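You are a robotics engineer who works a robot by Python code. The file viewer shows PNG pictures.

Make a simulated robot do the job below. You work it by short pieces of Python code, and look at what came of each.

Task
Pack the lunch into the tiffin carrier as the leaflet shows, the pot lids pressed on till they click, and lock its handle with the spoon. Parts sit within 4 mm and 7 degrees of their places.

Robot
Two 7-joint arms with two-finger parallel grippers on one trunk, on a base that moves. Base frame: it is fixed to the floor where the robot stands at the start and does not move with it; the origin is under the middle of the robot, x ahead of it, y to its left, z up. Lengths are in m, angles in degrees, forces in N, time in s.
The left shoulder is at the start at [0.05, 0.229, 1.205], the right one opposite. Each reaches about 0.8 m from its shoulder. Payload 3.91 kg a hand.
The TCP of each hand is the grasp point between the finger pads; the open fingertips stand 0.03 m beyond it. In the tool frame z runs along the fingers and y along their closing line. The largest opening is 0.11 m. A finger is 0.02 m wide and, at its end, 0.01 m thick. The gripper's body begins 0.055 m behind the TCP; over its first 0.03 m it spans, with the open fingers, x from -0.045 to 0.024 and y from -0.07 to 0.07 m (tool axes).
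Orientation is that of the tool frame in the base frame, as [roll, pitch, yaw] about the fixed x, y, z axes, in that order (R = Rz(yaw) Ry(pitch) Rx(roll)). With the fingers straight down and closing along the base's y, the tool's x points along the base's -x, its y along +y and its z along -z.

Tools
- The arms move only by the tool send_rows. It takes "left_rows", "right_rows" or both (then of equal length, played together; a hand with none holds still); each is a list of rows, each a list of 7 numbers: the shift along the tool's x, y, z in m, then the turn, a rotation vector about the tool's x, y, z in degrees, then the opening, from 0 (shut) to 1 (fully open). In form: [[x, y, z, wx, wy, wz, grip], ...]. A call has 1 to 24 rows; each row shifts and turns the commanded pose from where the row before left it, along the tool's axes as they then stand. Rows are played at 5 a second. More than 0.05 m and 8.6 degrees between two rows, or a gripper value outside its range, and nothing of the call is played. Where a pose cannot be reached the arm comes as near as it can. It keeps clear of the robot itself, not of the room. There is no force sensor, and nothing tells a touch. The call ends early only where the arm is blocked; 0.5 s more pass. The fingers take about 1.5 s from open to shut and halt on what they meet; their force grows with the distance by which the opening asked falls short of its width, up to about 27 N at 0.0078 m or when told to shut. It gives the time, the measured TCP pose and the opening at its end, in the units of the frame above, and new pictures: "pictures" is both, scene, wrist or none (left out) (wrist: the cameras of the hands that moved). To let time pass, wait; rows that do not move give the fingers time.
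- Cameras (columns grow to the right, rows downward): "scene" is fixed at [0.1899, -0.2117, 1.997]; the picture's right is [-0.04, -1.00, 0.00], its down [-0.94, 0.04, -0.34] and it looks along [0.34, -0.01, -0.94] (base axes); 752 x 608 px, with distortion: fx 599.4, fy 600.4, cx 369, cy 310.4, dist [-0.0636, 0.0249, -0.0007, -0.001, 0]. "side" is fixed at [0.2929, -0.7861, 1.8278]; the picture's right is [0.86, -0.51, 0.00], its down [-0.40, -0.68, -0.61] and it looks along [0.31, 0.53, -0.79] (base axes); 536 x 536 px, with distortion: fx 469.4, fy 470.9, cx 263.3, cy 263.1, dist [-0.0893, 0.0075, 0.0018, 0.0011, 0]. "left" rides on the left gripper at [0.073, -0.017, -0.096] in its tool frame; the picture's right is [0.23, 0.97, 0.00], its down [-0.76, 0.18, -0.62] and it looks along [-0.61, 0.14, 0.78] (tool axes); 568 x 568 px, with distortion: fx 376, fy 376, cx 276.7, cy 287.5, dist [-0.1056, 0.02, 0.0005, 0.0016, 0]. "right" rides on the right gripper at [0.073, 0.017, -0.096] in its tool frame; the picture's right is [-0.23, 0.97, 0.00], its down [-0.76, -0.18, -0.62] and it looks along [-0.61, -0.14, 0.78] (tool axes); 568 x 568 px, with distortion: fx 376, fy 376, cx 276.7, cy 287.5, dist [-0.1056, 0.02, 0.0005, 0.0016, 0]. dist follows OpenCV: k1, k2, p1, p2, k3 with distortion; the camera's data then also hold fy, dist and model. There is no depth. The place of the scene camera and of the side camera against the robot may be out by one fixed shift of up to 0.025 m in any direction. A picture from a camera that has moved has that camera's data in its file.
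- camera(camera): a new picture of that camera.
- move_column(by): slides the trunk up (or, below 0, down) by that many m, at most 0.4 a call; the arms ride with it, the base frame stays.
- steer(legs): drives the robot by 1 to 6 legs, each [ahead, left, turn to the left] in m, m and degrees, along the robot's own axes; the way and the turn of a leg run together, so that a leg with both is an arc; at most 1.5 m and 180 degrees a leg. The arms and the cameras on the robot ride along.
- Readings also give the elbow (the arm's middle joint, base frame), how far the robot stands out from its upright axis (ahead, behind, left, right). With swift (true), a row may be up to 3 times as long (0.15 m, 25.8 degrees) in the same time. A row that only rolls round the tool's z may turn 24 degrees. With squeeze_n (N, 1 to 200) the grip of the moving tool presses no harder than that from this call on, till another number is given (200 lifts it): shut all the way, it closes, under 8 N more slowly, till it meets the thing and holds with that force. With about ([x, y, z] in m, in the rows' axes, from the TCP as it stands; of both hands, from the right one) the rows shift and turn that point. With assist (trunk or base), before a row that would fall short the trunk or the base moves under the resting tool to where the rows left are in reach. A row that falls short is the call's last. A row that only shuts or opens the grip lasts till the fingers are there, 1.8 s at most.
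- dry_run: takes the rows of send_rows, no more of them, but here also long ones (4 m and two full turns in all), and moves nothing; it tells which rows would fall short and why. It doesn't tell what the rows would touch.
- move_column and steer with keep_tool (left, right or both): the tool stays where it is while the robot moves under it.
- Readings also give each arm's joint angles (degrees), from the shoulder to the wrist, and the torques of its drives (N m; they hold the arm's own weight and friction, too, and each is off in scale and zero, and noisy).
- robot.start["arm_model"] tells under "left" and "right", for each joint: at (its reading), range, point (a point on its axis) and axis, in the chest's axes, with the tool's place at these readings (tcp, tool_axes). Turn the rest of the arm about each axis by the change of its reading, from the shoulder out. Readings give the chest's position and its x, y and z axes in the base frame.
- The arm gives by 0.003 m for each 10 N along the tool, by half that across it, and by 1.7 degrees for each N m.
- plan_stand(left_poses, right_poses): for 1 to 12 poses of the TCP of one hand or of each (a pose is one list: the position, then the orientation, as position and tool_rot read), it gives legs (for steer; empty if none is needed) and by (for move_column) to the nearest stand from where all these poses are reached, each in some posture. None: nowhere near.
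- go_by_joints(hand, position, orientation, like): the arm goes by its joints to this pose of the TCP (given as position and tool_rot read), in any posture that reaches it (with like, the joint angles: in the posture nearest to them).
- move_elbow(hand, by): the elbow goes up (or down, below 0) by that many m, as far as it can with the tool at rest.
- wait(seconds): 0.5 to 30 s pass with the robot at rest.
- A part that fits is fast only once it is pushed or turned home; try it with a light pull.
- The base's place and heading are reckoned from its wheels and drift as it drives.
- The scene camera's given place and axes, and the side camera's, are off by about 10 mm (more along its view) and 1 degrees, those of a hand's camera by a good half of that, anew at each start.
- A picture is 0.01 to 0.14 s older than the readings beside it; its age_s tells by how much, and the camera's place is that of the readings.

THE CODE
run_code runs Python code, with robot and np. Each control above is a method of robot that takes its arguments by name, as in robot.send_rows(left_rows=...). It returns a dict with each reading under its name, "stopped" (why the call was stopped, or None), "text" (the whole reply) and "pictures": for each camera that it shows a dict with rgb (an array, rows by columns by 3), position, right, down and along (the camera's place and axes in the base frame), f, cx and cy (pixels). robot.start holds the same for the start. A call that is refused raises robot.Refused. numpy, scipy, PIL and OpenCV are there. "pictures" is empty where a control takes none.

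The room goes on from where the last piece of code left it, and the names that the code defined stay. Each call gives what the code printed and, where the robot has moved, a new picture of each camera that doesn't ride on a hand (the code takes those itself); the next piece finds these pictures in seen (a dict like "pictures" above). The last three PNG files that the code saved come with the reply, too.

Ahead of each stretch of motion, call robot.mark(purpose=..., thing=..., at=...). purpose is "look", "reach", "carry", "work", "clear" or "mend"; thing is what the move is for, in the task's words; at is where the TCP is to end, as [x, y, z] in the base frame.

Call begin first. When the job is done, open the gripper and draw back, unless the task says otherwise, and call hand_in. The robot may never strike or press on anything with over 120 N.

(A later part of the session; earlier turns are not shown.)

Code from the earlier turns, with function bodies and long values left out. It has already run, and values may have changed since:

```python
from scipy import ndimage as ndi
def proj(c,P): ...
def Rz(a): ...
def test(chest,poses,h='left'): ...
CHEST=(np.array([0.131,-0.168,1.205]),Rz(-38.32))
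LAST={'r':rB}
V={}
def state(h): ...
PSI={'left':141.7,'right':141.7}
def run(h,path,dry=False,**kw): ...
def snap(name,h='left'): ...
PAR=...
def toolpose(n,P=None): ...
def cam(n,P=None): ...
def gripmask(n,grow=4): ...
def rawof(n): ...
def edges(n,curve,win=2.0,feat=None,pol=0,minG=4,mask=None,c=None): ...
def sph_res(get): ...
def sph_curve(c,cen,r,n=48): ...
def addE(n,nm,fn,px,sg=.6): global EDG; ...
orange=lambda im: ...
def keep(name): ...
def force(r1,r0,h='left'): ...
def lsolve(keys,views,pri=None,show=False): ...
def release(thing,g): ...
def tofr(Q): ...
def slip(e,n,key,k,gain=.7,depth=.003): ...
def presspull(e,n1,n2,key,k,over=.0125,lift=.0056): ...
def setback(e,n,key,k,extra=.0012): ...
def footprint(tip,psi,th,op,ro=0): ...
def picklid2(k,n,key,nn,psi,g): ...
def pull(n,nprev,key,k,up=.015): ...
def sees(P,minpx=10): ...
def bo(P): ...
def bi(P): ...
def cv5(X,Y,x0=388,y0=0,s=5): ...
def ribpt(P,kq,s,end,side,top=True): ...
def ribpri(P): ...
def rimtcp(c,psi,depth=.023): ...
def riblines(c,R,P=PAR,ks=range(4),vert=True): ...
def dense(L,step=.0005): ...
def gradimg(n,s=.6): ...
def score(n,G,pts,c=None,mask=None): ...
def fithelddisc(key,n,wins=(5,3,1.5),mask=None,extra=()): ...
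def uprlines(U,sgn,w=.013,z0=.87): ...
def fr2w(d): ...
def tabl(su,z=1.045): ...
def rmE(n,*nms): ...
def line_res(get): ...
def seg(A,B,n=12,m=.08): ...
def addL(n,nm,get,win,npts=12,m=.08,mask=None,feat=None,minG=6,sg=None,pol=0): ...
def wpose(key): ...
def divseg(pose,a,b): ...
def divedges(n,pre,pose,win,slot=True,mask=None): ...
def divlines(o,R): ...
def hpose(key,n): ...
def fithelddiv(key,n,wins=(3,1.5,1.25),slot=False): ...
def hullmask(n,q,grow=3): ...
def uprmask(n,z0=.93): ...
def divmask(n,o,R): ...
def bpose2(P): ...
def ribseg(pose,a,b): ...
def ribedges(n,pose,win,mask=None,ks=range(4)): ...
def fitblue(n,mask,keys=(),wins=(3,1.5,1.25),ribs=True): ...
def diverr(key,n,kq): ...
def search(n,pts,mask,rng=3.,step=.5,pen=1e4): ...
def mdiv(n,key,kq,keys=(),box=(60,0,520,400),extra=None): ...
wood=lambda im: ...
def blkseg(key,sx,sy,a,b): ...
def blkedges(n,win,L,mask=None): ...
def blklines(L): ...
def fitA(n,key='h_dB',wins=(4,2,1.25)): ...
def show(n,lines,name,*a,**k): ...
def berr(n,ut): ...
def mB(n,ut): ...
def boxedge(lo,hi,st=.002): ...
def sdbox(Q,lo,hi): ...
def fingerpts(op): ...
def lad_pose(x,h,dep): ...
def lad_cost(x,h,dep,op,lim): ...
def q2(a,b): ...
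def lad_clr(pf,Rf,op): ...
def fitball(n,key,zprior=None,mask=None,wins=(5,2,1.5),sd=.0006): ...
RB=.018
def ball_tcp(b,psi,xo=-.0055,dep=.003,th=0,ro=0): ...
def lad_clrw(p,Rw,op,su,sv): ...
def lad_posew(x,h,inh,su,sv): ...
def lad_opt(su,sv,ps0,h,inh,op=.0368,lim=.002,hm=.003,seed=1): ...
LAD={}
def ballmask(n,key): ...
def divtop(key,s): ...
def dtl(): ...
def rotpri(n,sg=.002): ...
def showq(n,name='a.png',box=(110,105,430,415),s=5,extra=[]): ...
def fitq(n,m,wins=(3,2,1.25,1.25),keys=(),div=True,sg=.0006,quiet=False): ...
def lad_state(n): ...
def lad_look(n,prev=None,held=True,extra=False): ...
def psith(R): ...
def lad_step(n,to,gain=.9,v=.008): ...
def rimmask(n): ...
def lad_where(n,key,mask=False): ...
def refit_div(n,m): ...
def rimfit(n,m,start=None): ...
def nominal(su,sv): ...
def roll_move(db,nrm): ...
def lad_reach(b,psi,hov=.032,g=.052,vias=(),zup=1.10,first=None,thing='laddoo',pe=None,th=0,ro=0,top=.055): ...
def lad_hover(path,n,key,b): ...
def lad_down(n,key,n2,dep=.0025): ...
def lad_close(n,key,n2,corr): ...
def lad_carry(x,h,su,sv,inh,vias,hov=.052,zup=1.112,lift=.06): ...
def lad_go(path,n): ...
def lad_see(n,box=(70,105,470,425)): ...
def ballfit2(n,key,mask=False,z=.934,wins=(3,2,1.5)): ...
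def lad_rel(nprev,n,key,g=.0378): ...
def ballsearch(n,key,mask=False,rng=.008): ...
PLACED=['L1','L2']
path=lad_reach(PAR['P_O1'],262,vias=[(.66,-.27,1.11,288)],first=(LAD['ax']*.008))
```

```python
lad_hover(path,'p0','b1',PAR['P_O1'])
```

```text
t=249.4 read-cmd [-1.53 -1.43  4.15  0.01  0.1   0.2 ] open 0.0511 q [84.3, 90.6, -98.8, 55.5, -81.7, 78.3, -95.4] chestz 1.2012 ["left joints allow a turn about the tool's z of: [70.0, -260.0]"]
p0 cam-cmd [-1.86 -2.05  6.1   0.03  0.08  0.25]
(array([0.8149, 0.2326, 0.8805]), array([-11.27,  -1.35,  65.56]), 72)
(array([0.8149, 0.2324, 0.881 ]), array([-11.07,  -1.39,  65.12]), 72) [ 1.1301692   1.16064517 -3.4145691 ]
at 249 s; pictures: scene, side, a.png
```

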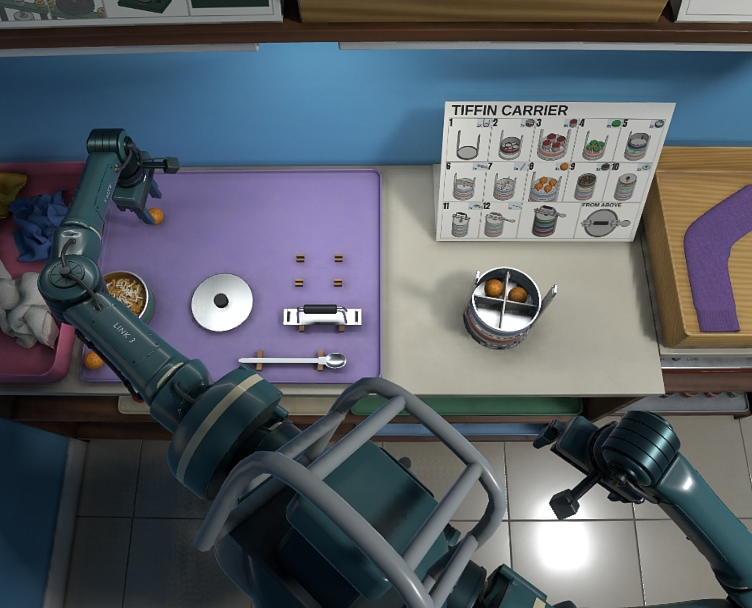

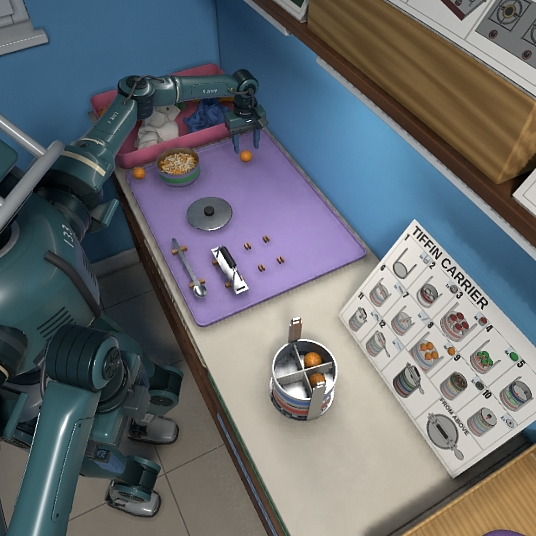

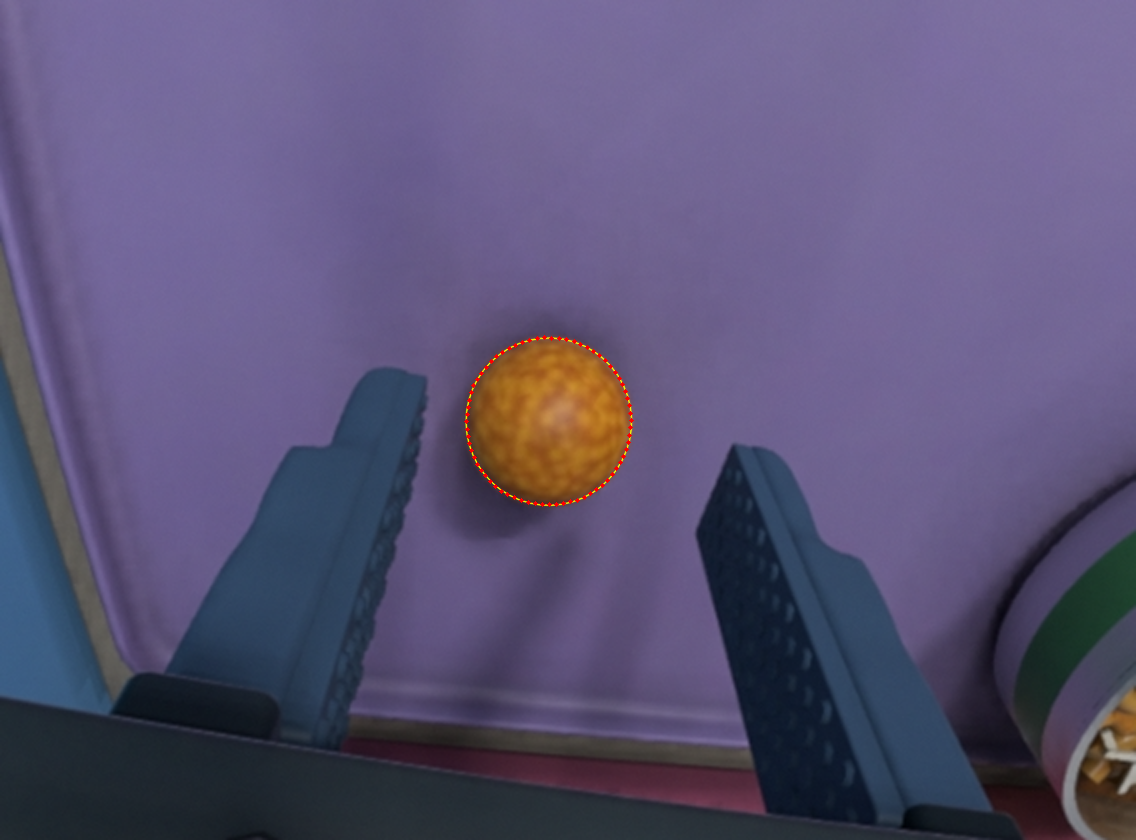

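```python
keep('p0');XB=-.0065
lad_down('p0','b1','p1',dep=.003)
```

```text
[  1.9565022    4.34381477 -38.11742615]
t=250.6 read-cmd [-0.98 -1.08  2.76  0.01  0.1   0.2 ] open 0.0451 q [78.3, 87.3, -102.7, 50.5, -74.3, 71.2, -98.7] chestz 1.2012 ["left joints allow a turn about the tool's z of: [70.0, -270.0]"]
p1 cam-cmd [-1.97 -1.08  3.61 -0.13  0.14  0.36]
(array([0.8147, 0.2323, 0.8817]), array([-5.94,  0.29, 24.92]), 72) [ 0.98509197  0.719798   -2.12422438]
at 251 s; pictures: scene, side, a.png
```

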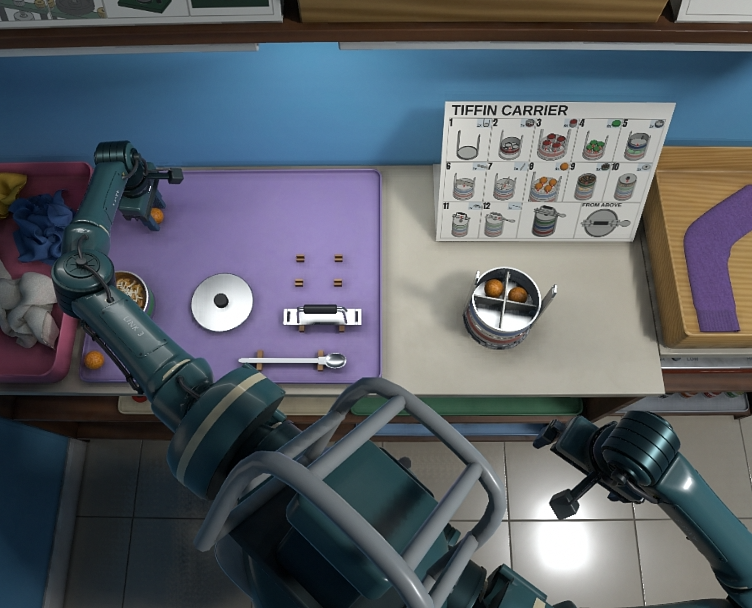

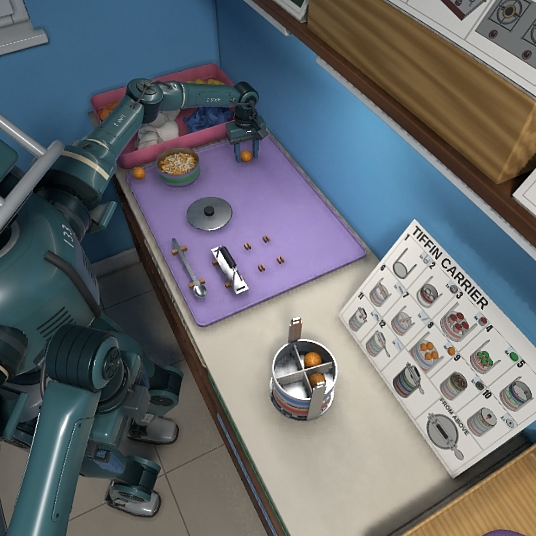

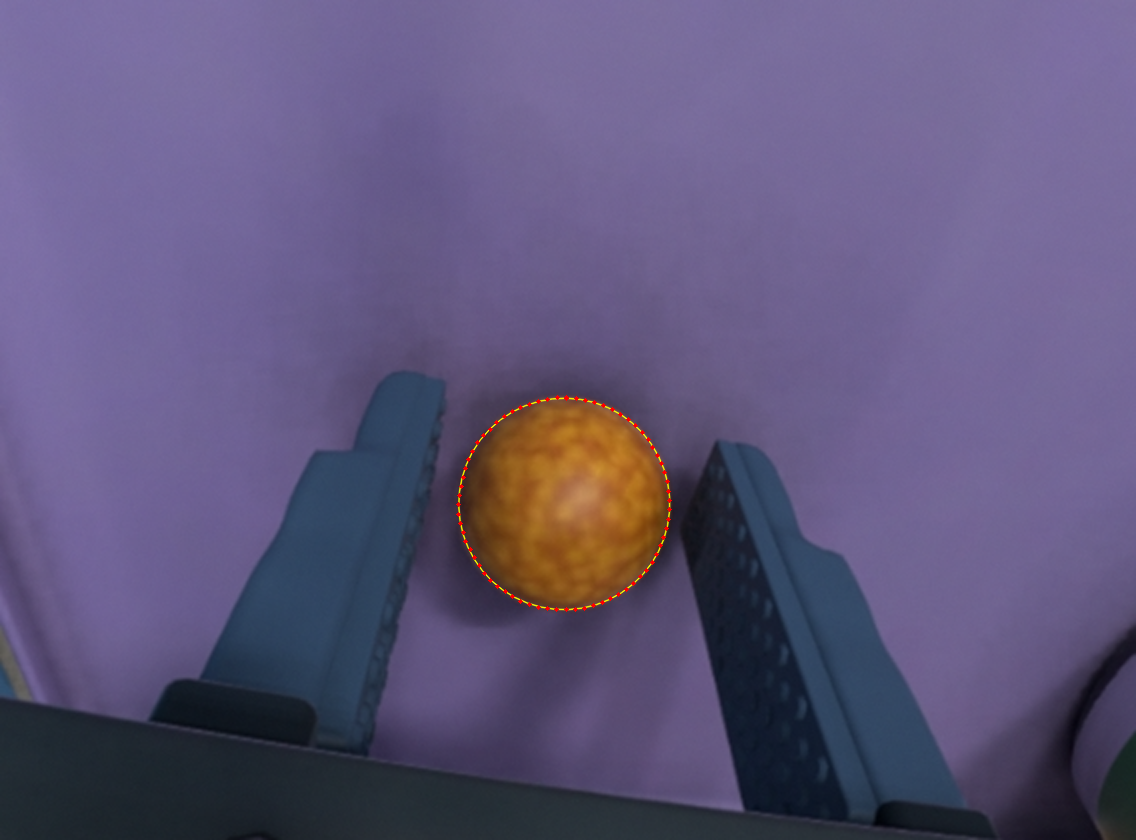

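```python
lad_close('p1','b1','p2',[.0005,0,-.0025])
```

```text
t=251.7 read-cmd [-2.12 -1.68  2.06  0.03  0.2   0.2 ] open 0.0345 q [78.5, 87.4, -102.4, 50.9, -74.8, 71.5, -98.3] chestz 1.2012 ["left joints allow a turn about the tool's z of: [70.0, -270.0]"]
p2 cam-cmd [-1.34 -1.24  1.83 -0.04  0.17  0.36]
(array([0.8148, 0.2324, 0.8815]), array([-6.85,  0.03, 26.79]), 49) [ 1.15069085  0.97466448 -1.29596969]
at 252 s; pictures: scene, side, a.png
```

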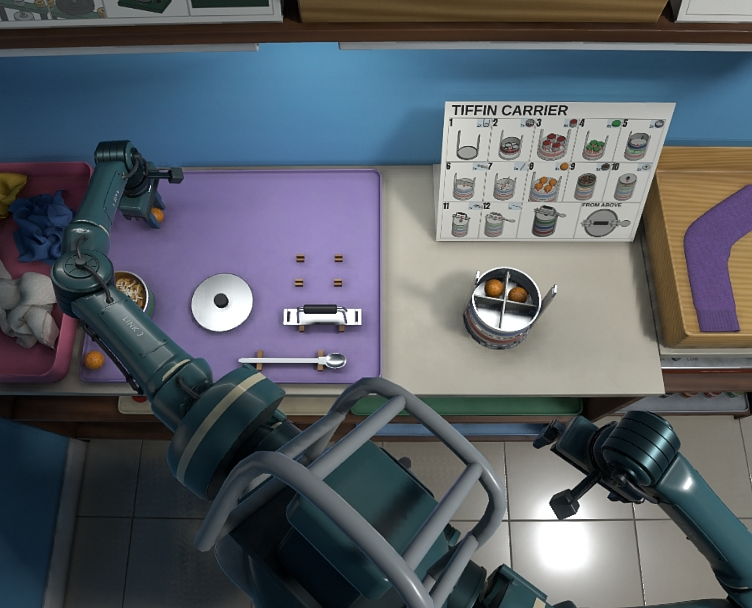

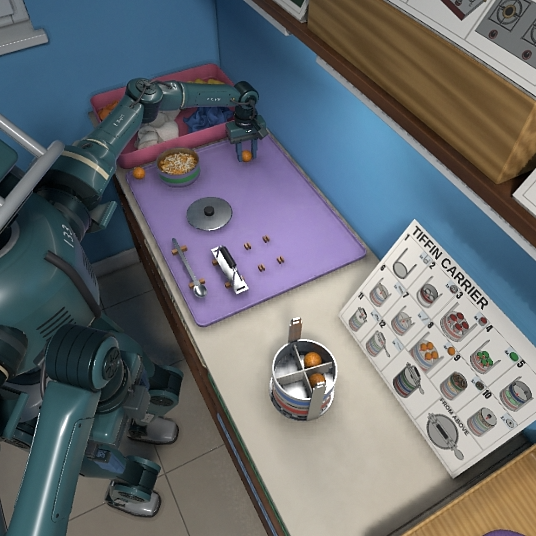

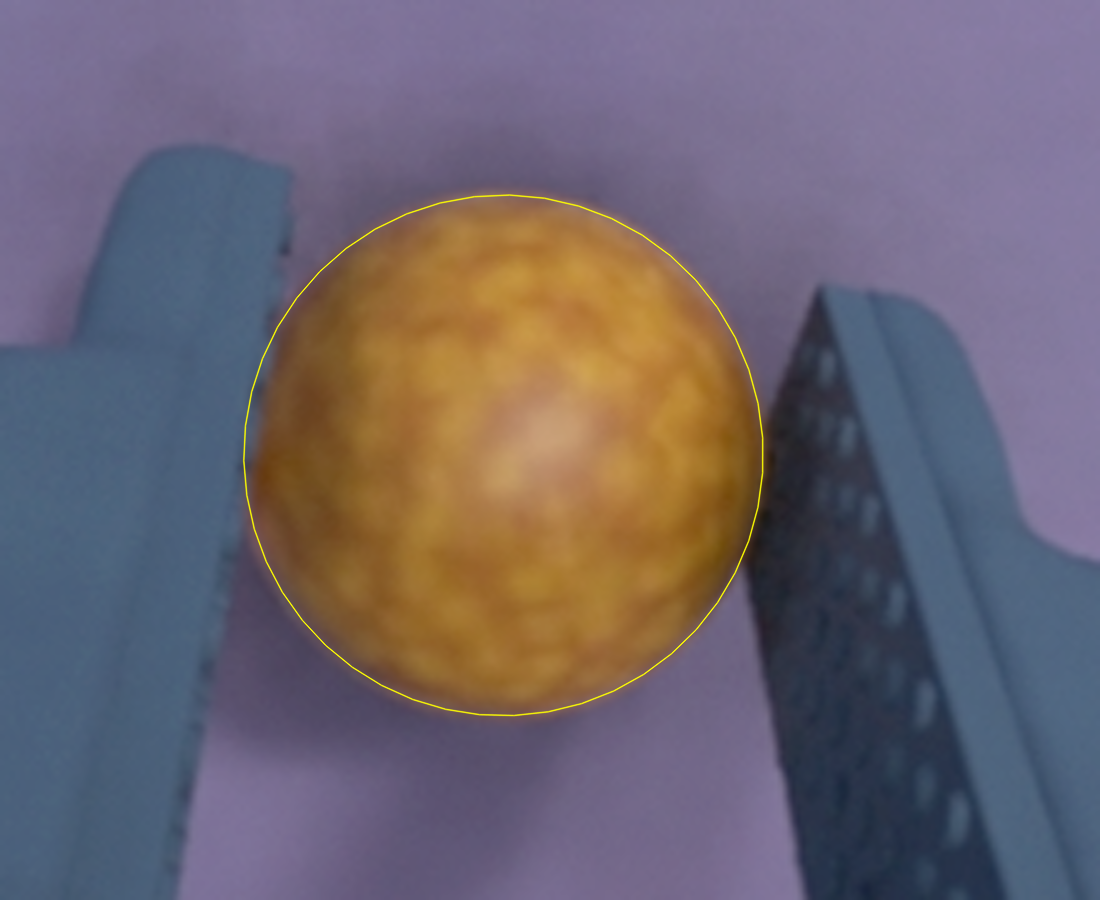

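```python
INH=np.array([-.0068,0,.0267])
x=lad_opt(-1,1,212,0.,INH,op=.037,lim=.0018,hm=.002)
path=lad_carry(x,0.,-1,1,INH,[(.60,-.30,1.117,228,-5,4)])
```

```text
0.0 [214.4 -11.4   8.2   1.5  -0.6] open [0.1 0.1 4.  0.1 2.2] held [1.1 0.8 5.4 0.8 2.2]
clear [16.        31.        84.6       21.5       24.2533587]
rows 22 err 0.0 minmargin [70. 39. 46. 31. 75. 21. 74.] end [ 89.  17. -90.  80. -89.  76. -43.]
every row is in reach
at 252 s; pictures: scene, side
```

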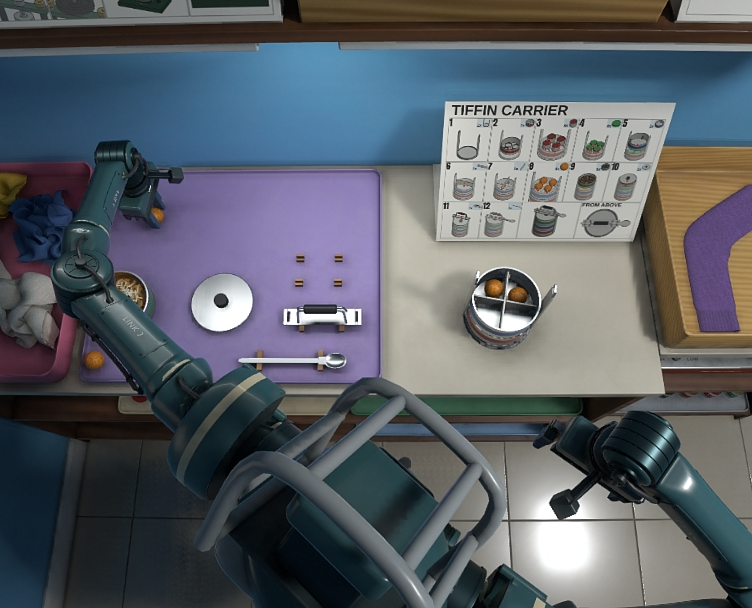

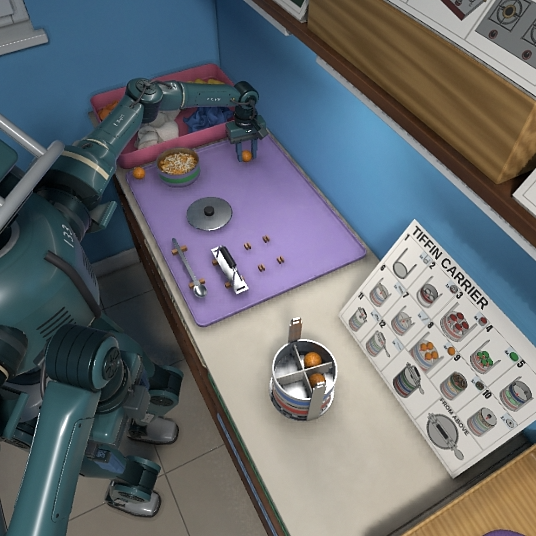

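```python
def lad_look(n,held=True):
    snap(n);PAR['v_'+n]=np.zeros(6);m=uprmask(n,.96)
    PAR['bh']=toolpose(n)[0]+toolpose(n)[1]@LAD['inh'];mb=ballmask(n,'bh')
    if held: print(fitball(n,'bh'));rmE(n,'bh');m=m|mb
    rimfit(n,m);m2=m.copy()
    for k in PLACED: m2=m2|ballmask(n,k)
    refit_div(n,m2);PAR['bh']=toolpose(n)[0]+toolpose(n)[1]@LAD['inh'];V[n]['mb']=mb
    return m
def lad_go(path,n):
    robot.mark(purpose='carry',thing='laddoo',at=list(map(float,LAD['pf'])))
    r=run('left',path);m=lad_look(n);lad_state(n)
    for k in PLACED:
        try: ballsearch(n,k,mask=V[n]['mb'],rng=.006)
        except Exception as e: print(k,e)
    showq(n,box=(0,105,500,425),s=3,extra=[sph_curve(cam(n),PAR[k],RB) for k in PLACED+['bh']])
lad_go(path,'p3')
```

```text
t=256.5 read-cmd [-1.22 -1.84  3.15  0.14  0.22  0.05] open 0.0345 q [87.2, 16.4, -86.5, 79.9, -91.0, 78.3, -43.1] chestz 1.2042 ["left joints allow a turn about the tool's z of: [120.0, -210.0]"]
p3 cam-cmd [ 0.5  -3.3   2.79  0.09  0.23  0.13]
(array([ 0.5391, -0.4969,  0.9885]), array([-6.59, -0.32, 26.23]), 48)
view p3 [-1.33 -1.37  0.83] [-0.01  0.   -0.  ] {'b2o': (67, 0.13), 'b2i': (74, 0.18)}
A v 0.8 yaw 0.16 B u 0.69 yaw 0.14
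above final 54.8 lateral err (u,v) [-3.68  0.95] clear [36.9 30.3 44.4 23.9 14.3] off [ 1.57  3.09 -2.82] rot [0.07 0.15 0.06]
L1 uv [ 22.2 -26.4] tool [-84.9  -1.6  67.4] 44
L2 uv [-26.3 -27.6] tool [-50.5 -33.6  79. ] 6
at 257 s; pictures: scene, side, a.png
```

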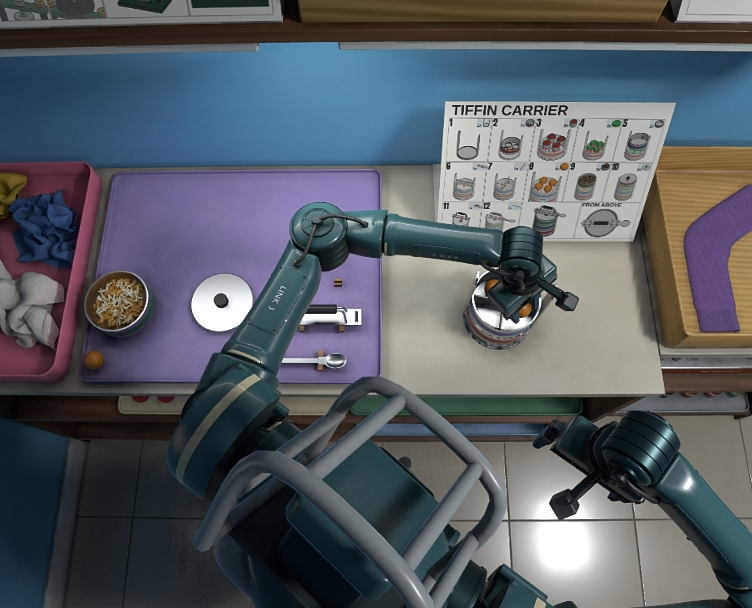

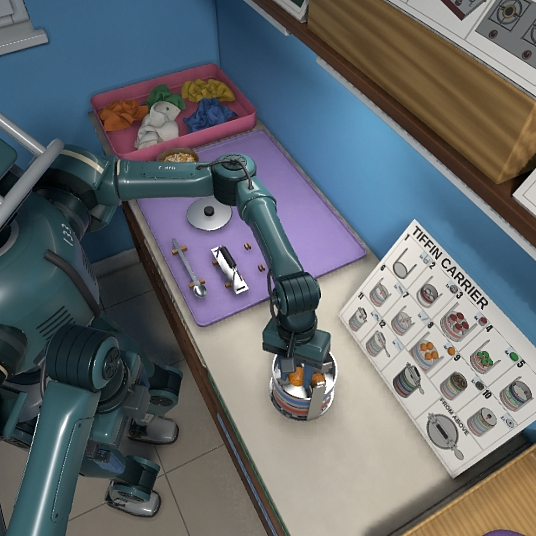

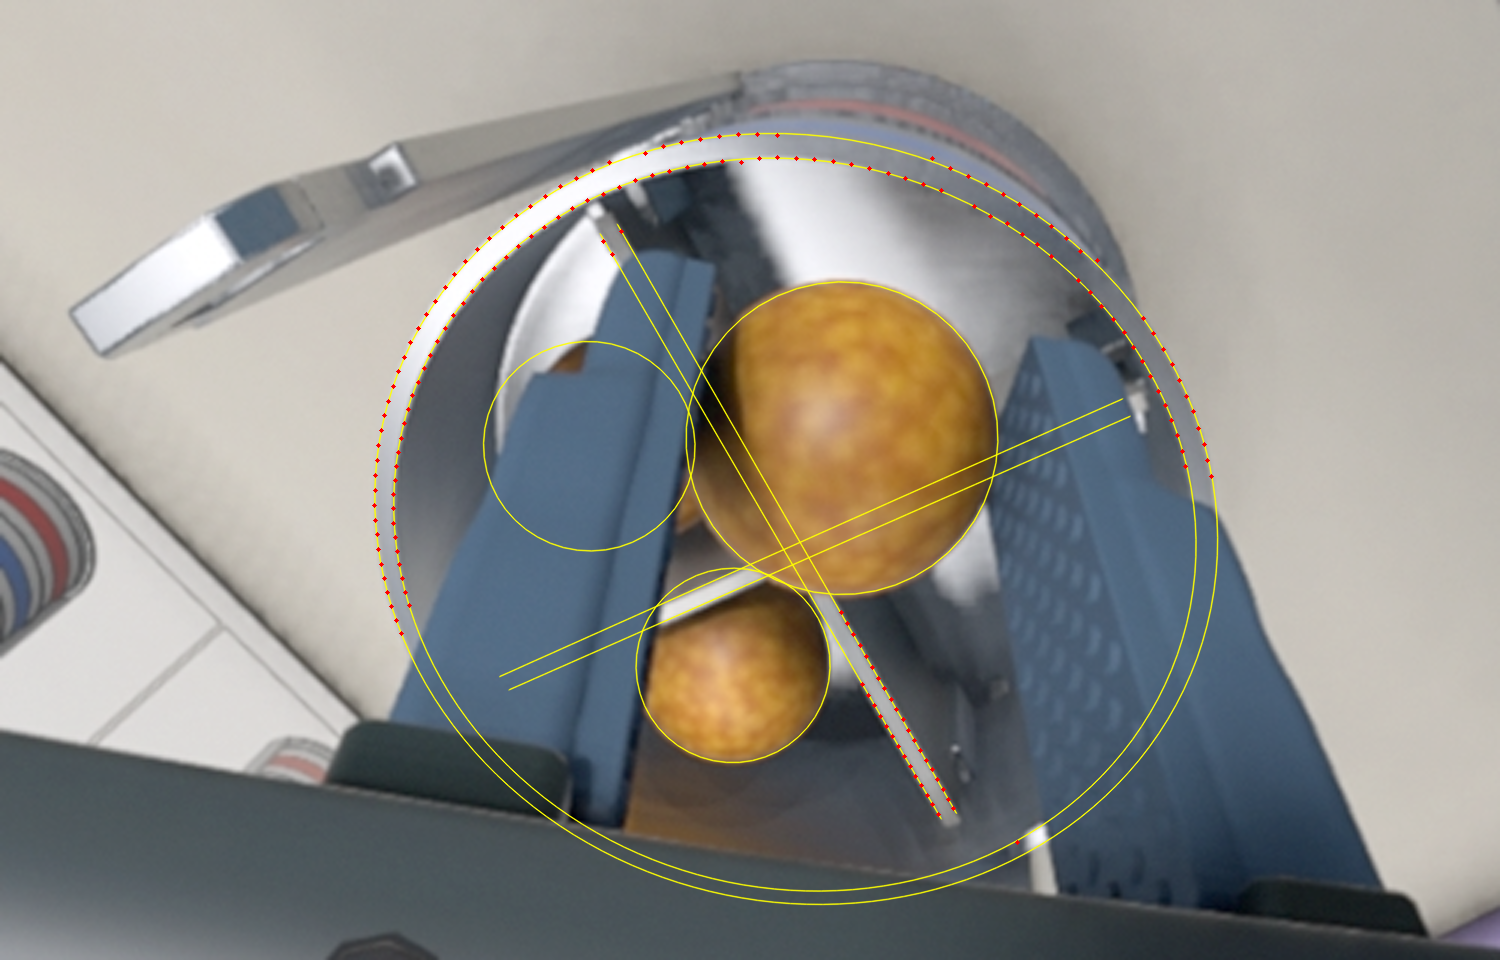

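```python
PAR['L2']=PAR['blue2']*[1,1,0]+Rz(np.degrees(PAR['byaw2'][0]))@[-.0245,-.0205,.934]
r0=LAST['r'];r=lad_step('p3',.026,gain=.95,v=.012);print(force(r,r0))
m=lad_see('p4')
```

```text
above final 54.8 lateral err (u,v) [-3.68  0.95] clear [36.9 30.3 44.4 23.9 14.3] off [ 1.57  3.09 -2.82] rot [0.07 0.15 0.06]
t=257.6 read-cmd [ 0.29 -3.    2.66  0.14  0.22  0.05] open 0.0345 q [84.5, 16.3, -88.0, 79.2, -93.1, 75.7, -43.7] chestz 1.2042 ["left joints allow a turn about the tool's z of: [120.0, -210.0]"]
[ 0.5  0.5 -0.3]
p4 cam-cmd [-0.25 -3.47  1.28  0.04  0.21  0.1 ]
(array([ 0.5399, -0.4973,  0.9587]), array([-6.82, -0.15, 26.53]), 48)
view p4 [-1.16 -1.37  0.59] [-0.  0. -0.] {'b2o': (76, 0.11), 'b2i': (69, 0.14)}
A v 0.85 yaw 0.12 B u 1.0 yaw 0.42
above final 25.1 lateral err (u,v) [-0.41 -0.48] clear [ 7.5  4.5 16.9  2.4  8.5] off [ 1.14  3.53 -1.9 ] rot [0.06 0.15 0.05]
at 258 s; pictures: scene, side, a.png
```

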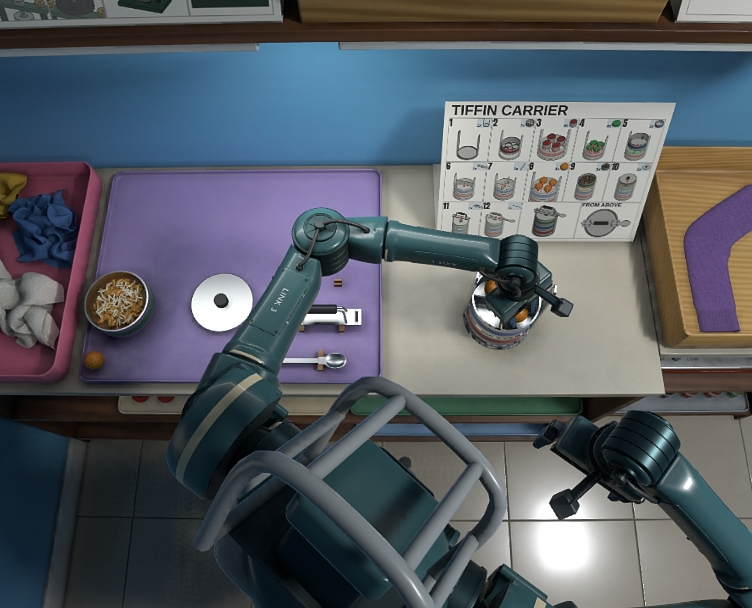

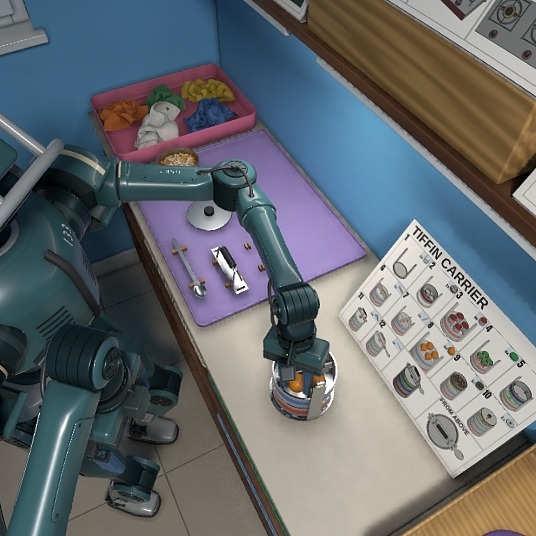

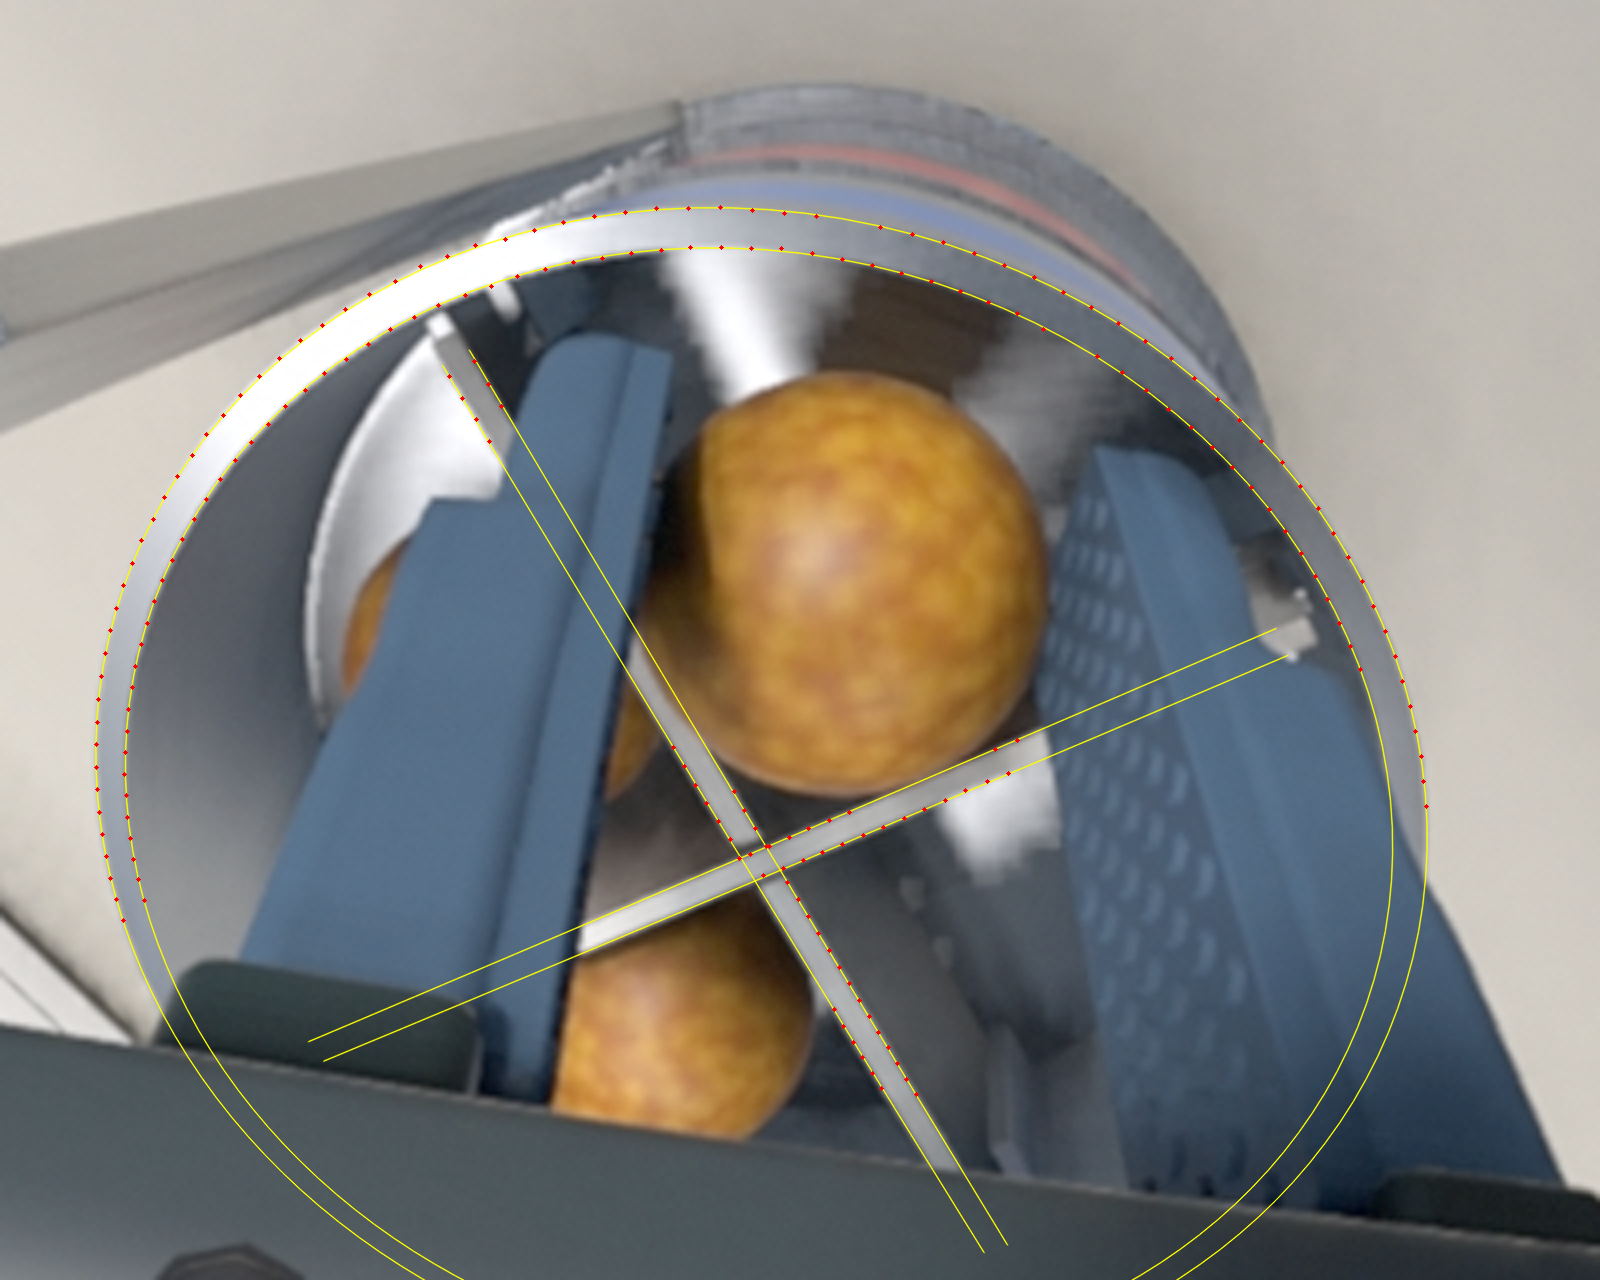

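```python
r0=LAST['r'];r=lad_step('p4',-.0018,gain=0.,v=.008);print(force(r,r0))
m=lad_see('p5',(70,125,470,425))
```

```text
above final 25.1 lateral err (u,v) [-0.41 -0.48] clear [ 7.5  4.5 16.9  2.4  8.5] off [ 1.14  3.53 -1.9 ] rot [0.06 0.15 0.05]
t=258.7 read-cmd [-0.62 -2.18  3.95  0.06  0.17  0.07] open 0.0345 q [82.2, 15.5, -89.2, 77.9, -94.9, 73.2, -44.1] chestz 1.2043 ["left joints allow a turn about the tool's z of: [120.0, -220.0]"]
[ 0.9 -0.4  5.6]
p5 cam-cmd [ 0.77 -3.18  3.76 -0.2   0.18  0.01]
(array([ 0.5374, -0.5011,  0.9362]), array([-4.46, -0.51, 23.78]), 32)
view p5 [-1.38 -1.35  1.5 ] [-0. -0. -0.] {'b2o': (71, 0.14), 'b2i': (49, 0.1)}
A v 0.58 yaw 0.23 B u 0.98 yaw 0.28
above final 0.4 lateral err (u,v) [-0.39 -0.21] clear [-0.5  1.4  4.8  0.8  2.2] off [ 1.33  3.14 -4.06] rot [-0.05  0.11  0.02]
at 259 s; pictures: scene, side, a.png
```

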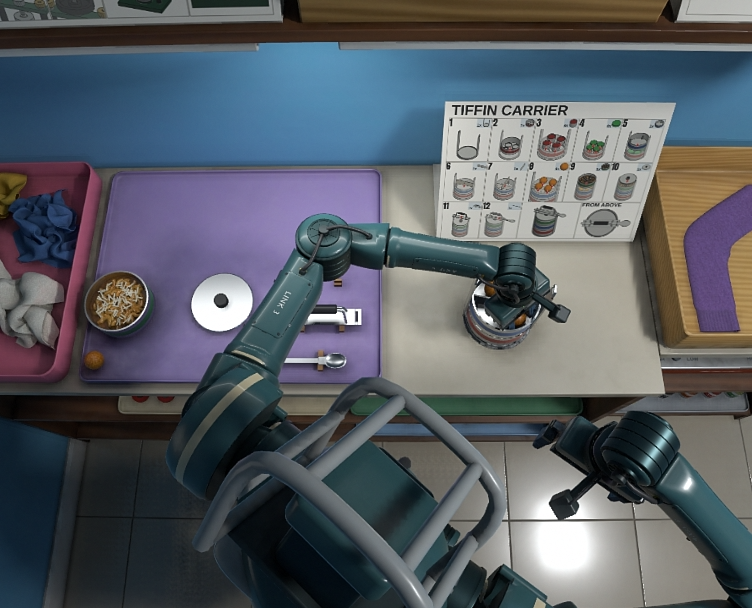

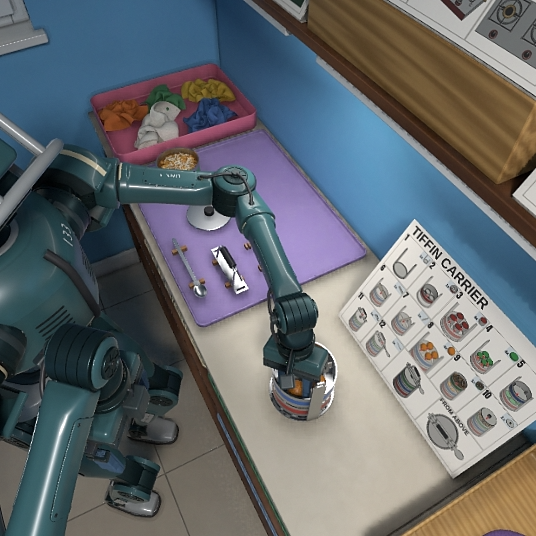

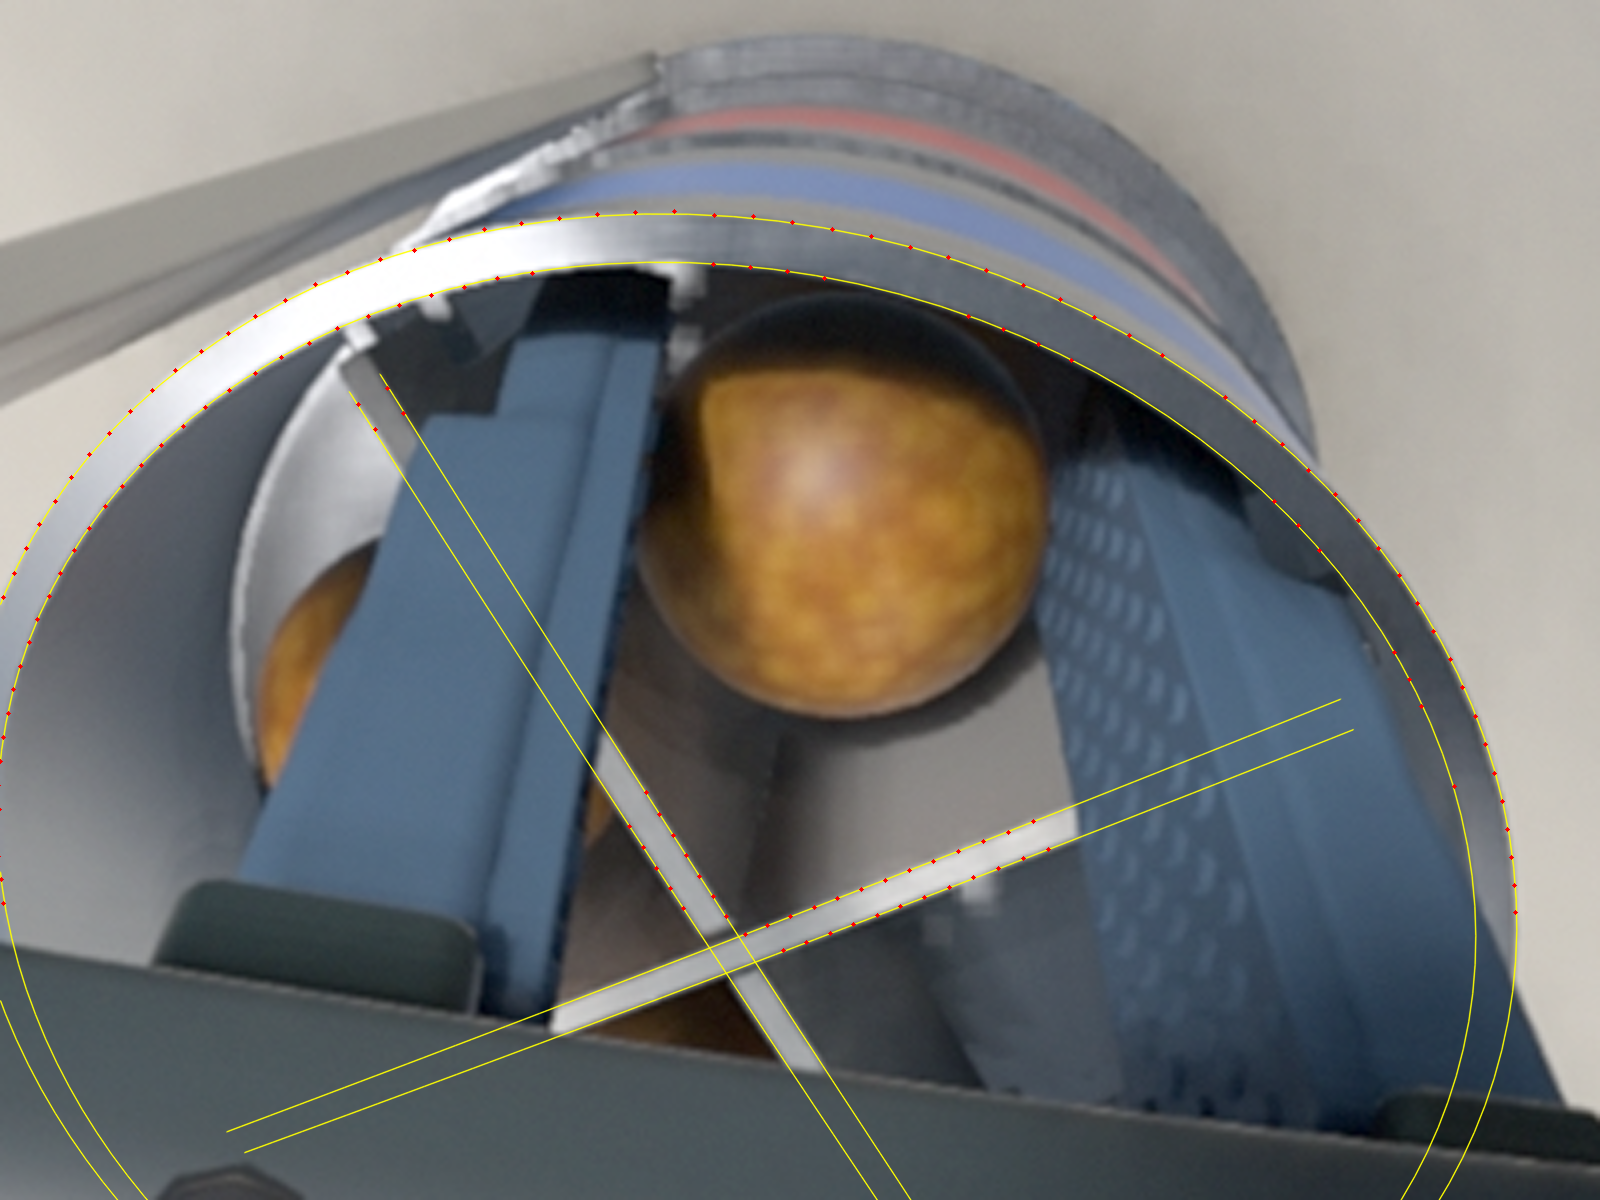

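```python
def lad_rel(nprev,n,key,g=.0378,up=0.):
    p,Rw=toolpose(nprev);PAR[key]=(p+Rw@LAD['inh'])*[1,1,0]+[0,0,.934]
    r0=LAST['r'];p0,ps,th,ro=state('left');ps=PSI['left']
    robot.mark(purpose='clear',thing='laddoo',at=list(map(float,p0*[1,1,0]+[0,0,1.1])))
    rows=([np.r_[p0+[0,0,up],ps,th,ro,0]]*2 if up else [])+[np.r_[p0+[0,0,up],ps,th,ro,g]]
    run('left',np.array(rows));print(force(LAST['r'],r0))
    snap(n);PAR['v_'+n]=np.zeros(6);m=uprmask(n,.96)
    for k in PLACED+[key]: m=m|ballmask(n,k)
    rimfit(n,m);refit_div(n,m);ballsearch(n,key,rng=.006);lad_state(n)
    showq(n,box=(70,125,470,425),s=4,extra=[sph_curve(cam(n),PAR[key],RB)])
lad_rel('p5','p6','L3',up=.0012)
```

```text
t=259.4 read-cmd [ 0.68 -2.68  1.25 -0.16  0.14  0.11] open 0.0373 q [82.1, 15.7, -89.2, 78.1, -94.9, 73.0, -44.2] chestz 1.2041 ["left joints allow a turn about the tool's z of: [120.0, -220.0]"]
[-1.4 -1.8 -3.9]
p6 cam-cmd [ 1.21 -2.84  1.68 -0.15  0.2   0.06]
view p6 [-1.32 -0.81  0.45] [ 0.  0. -0.] {'b2o': (69, 0.13), 'b2i': (45, 0.09)}
A v 0.58 yaw 0.23 B u 1.0 yaw 0.45
L3 uv [-28.1  29.6] tool [-1.7  3.1 26.2] 15
above final -1.1 lateral err (u,v) [ 0.38 -0.75] clear [-2.  -0.2  3.5  0.8  2.4] off [ 0.69  2.65 -1.42] rot [-0.1   0.11  0.05]
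at 259 s; pictures: scene, side, a.png
```

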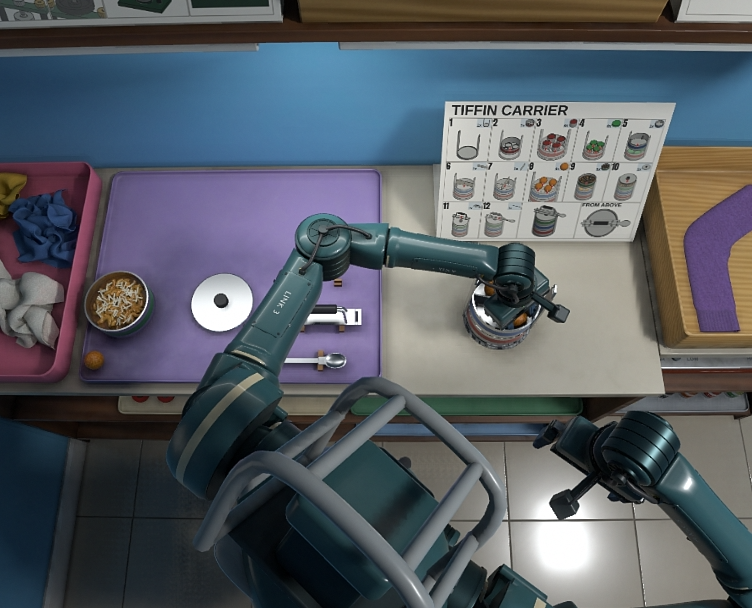

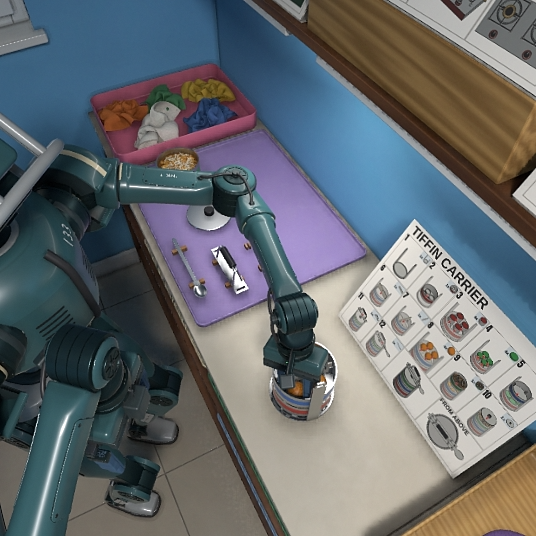

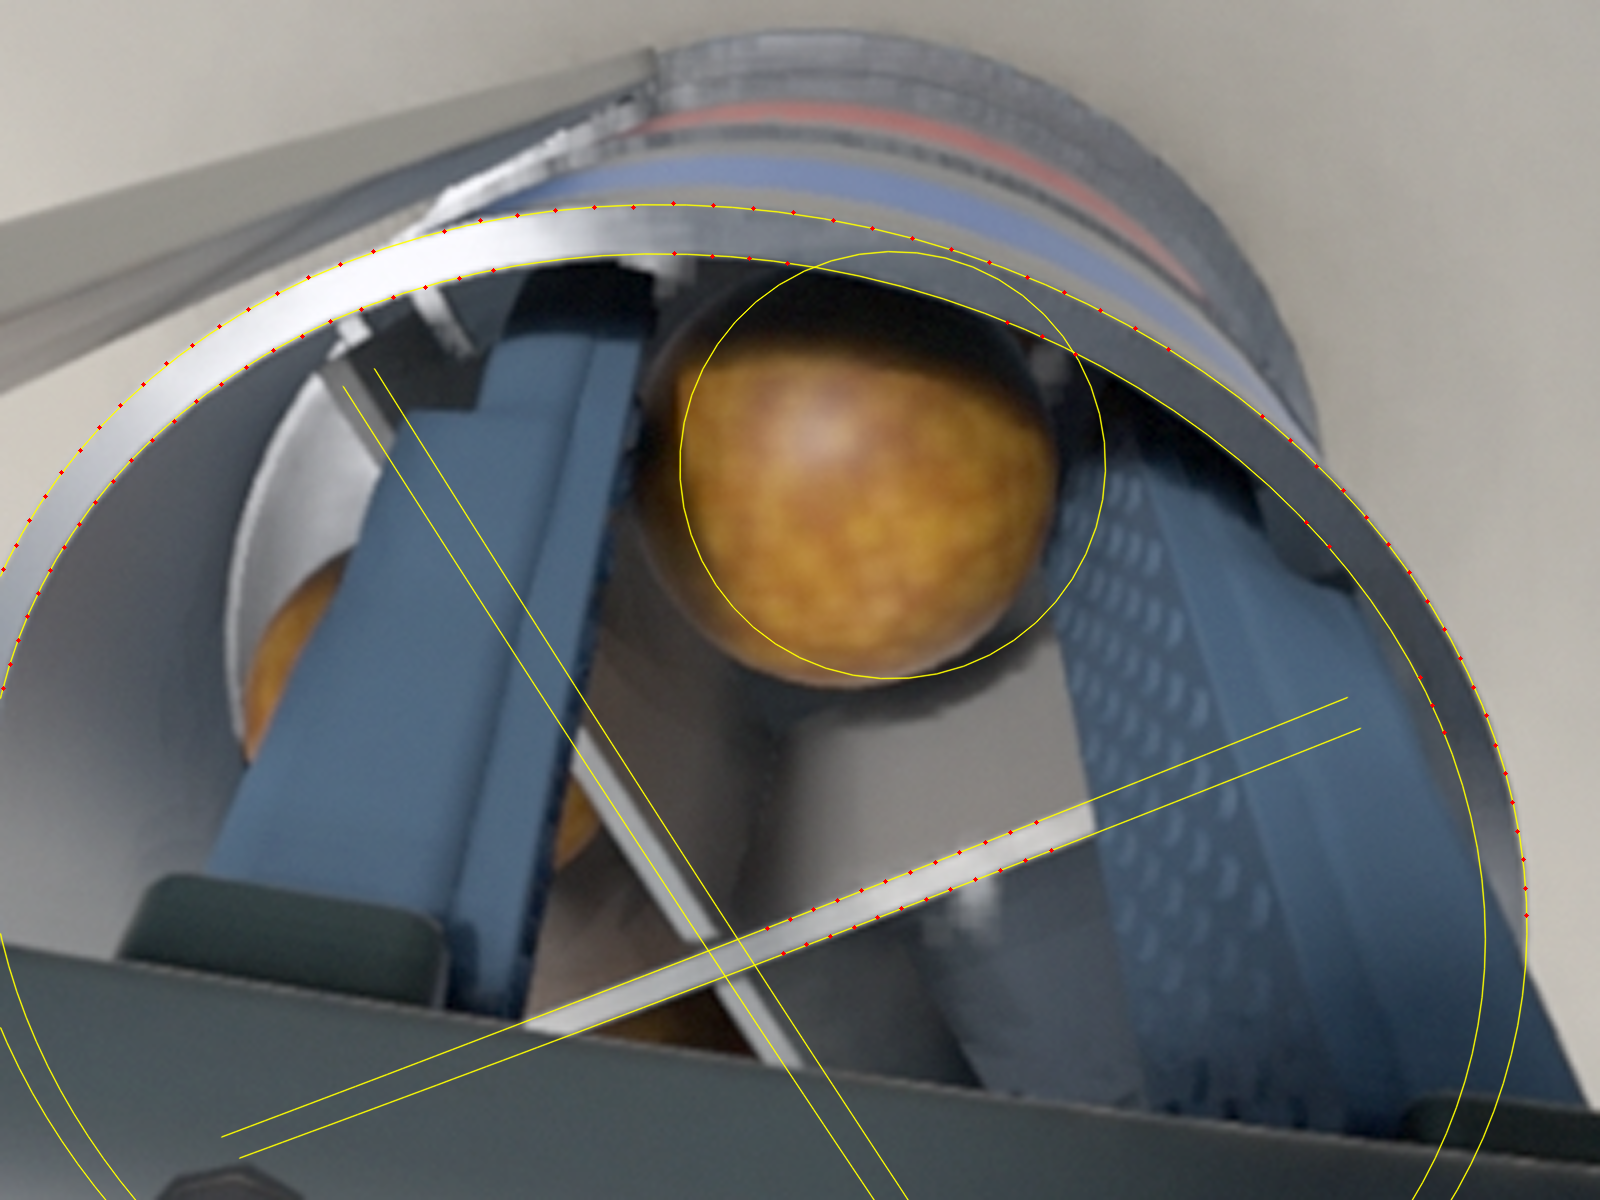

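```python
def ballpts(n,key,pts,box,s,z=.934):
    px=np.array([cv5(X,Y,box[0],box[1],s) for X,Y in pts]);addE(n,key,sph_res(lambda P:(P[key],RB)),px,sg=.5);lsolve([key],[n],pri=lambda P:(P[key][2]-z)/.0001);rmE(n,key)
    p,Rr=toolpose(n);print(key,'uv',((PAR[key]-PAR['blue2'])@Rz(np.degrees(PAR['byaw2'][0]))*1000).round(1)[:2],'tool',((PAR[key]-p)@Rr*1000).round(1))
ballpts('p6','L3',[(630,480),(840,690),(1058,470),(690,622),(1000,615),(680,335)],(70,125),4)
PAR['dA2'][:3]+=Rz(np.degrees(PAR['byaw2'][0]))@[0,-.0016,0];refit_div('p6',uprmask('p6',.96)|ballmask('p6','L3'))
PLACED=['L1','L2','L3']
for ps_ in(225,250): test(CHEST,[('O4',PAR['P_O4'],ps_,0)])
print(PAR['P_O4'],PAR['tray'])
show('l0',[],'a.png',box=(330,110,480,280),s=6,dots=False)
```

```text
L3 uv [-29.1  25.5] tool [-3.7 -0.7 26.3]
A v -0.83 yaw 0.22 B u 0.99 yaw 0.43
O4       psi   225 err0.000 [  58.  139. -113.  105.  -71.   43. -144.] elbow [0.3  0.27 1.32]
O4       psi   250 err0.000 [  58.  139. -113.  105.  -71.   43. -119.] elbow [0.3  0.27 1.32]
[0.49892153 0.32195372 0.88317552] [0.86533128]
at 259 s; pictures: a.png
```

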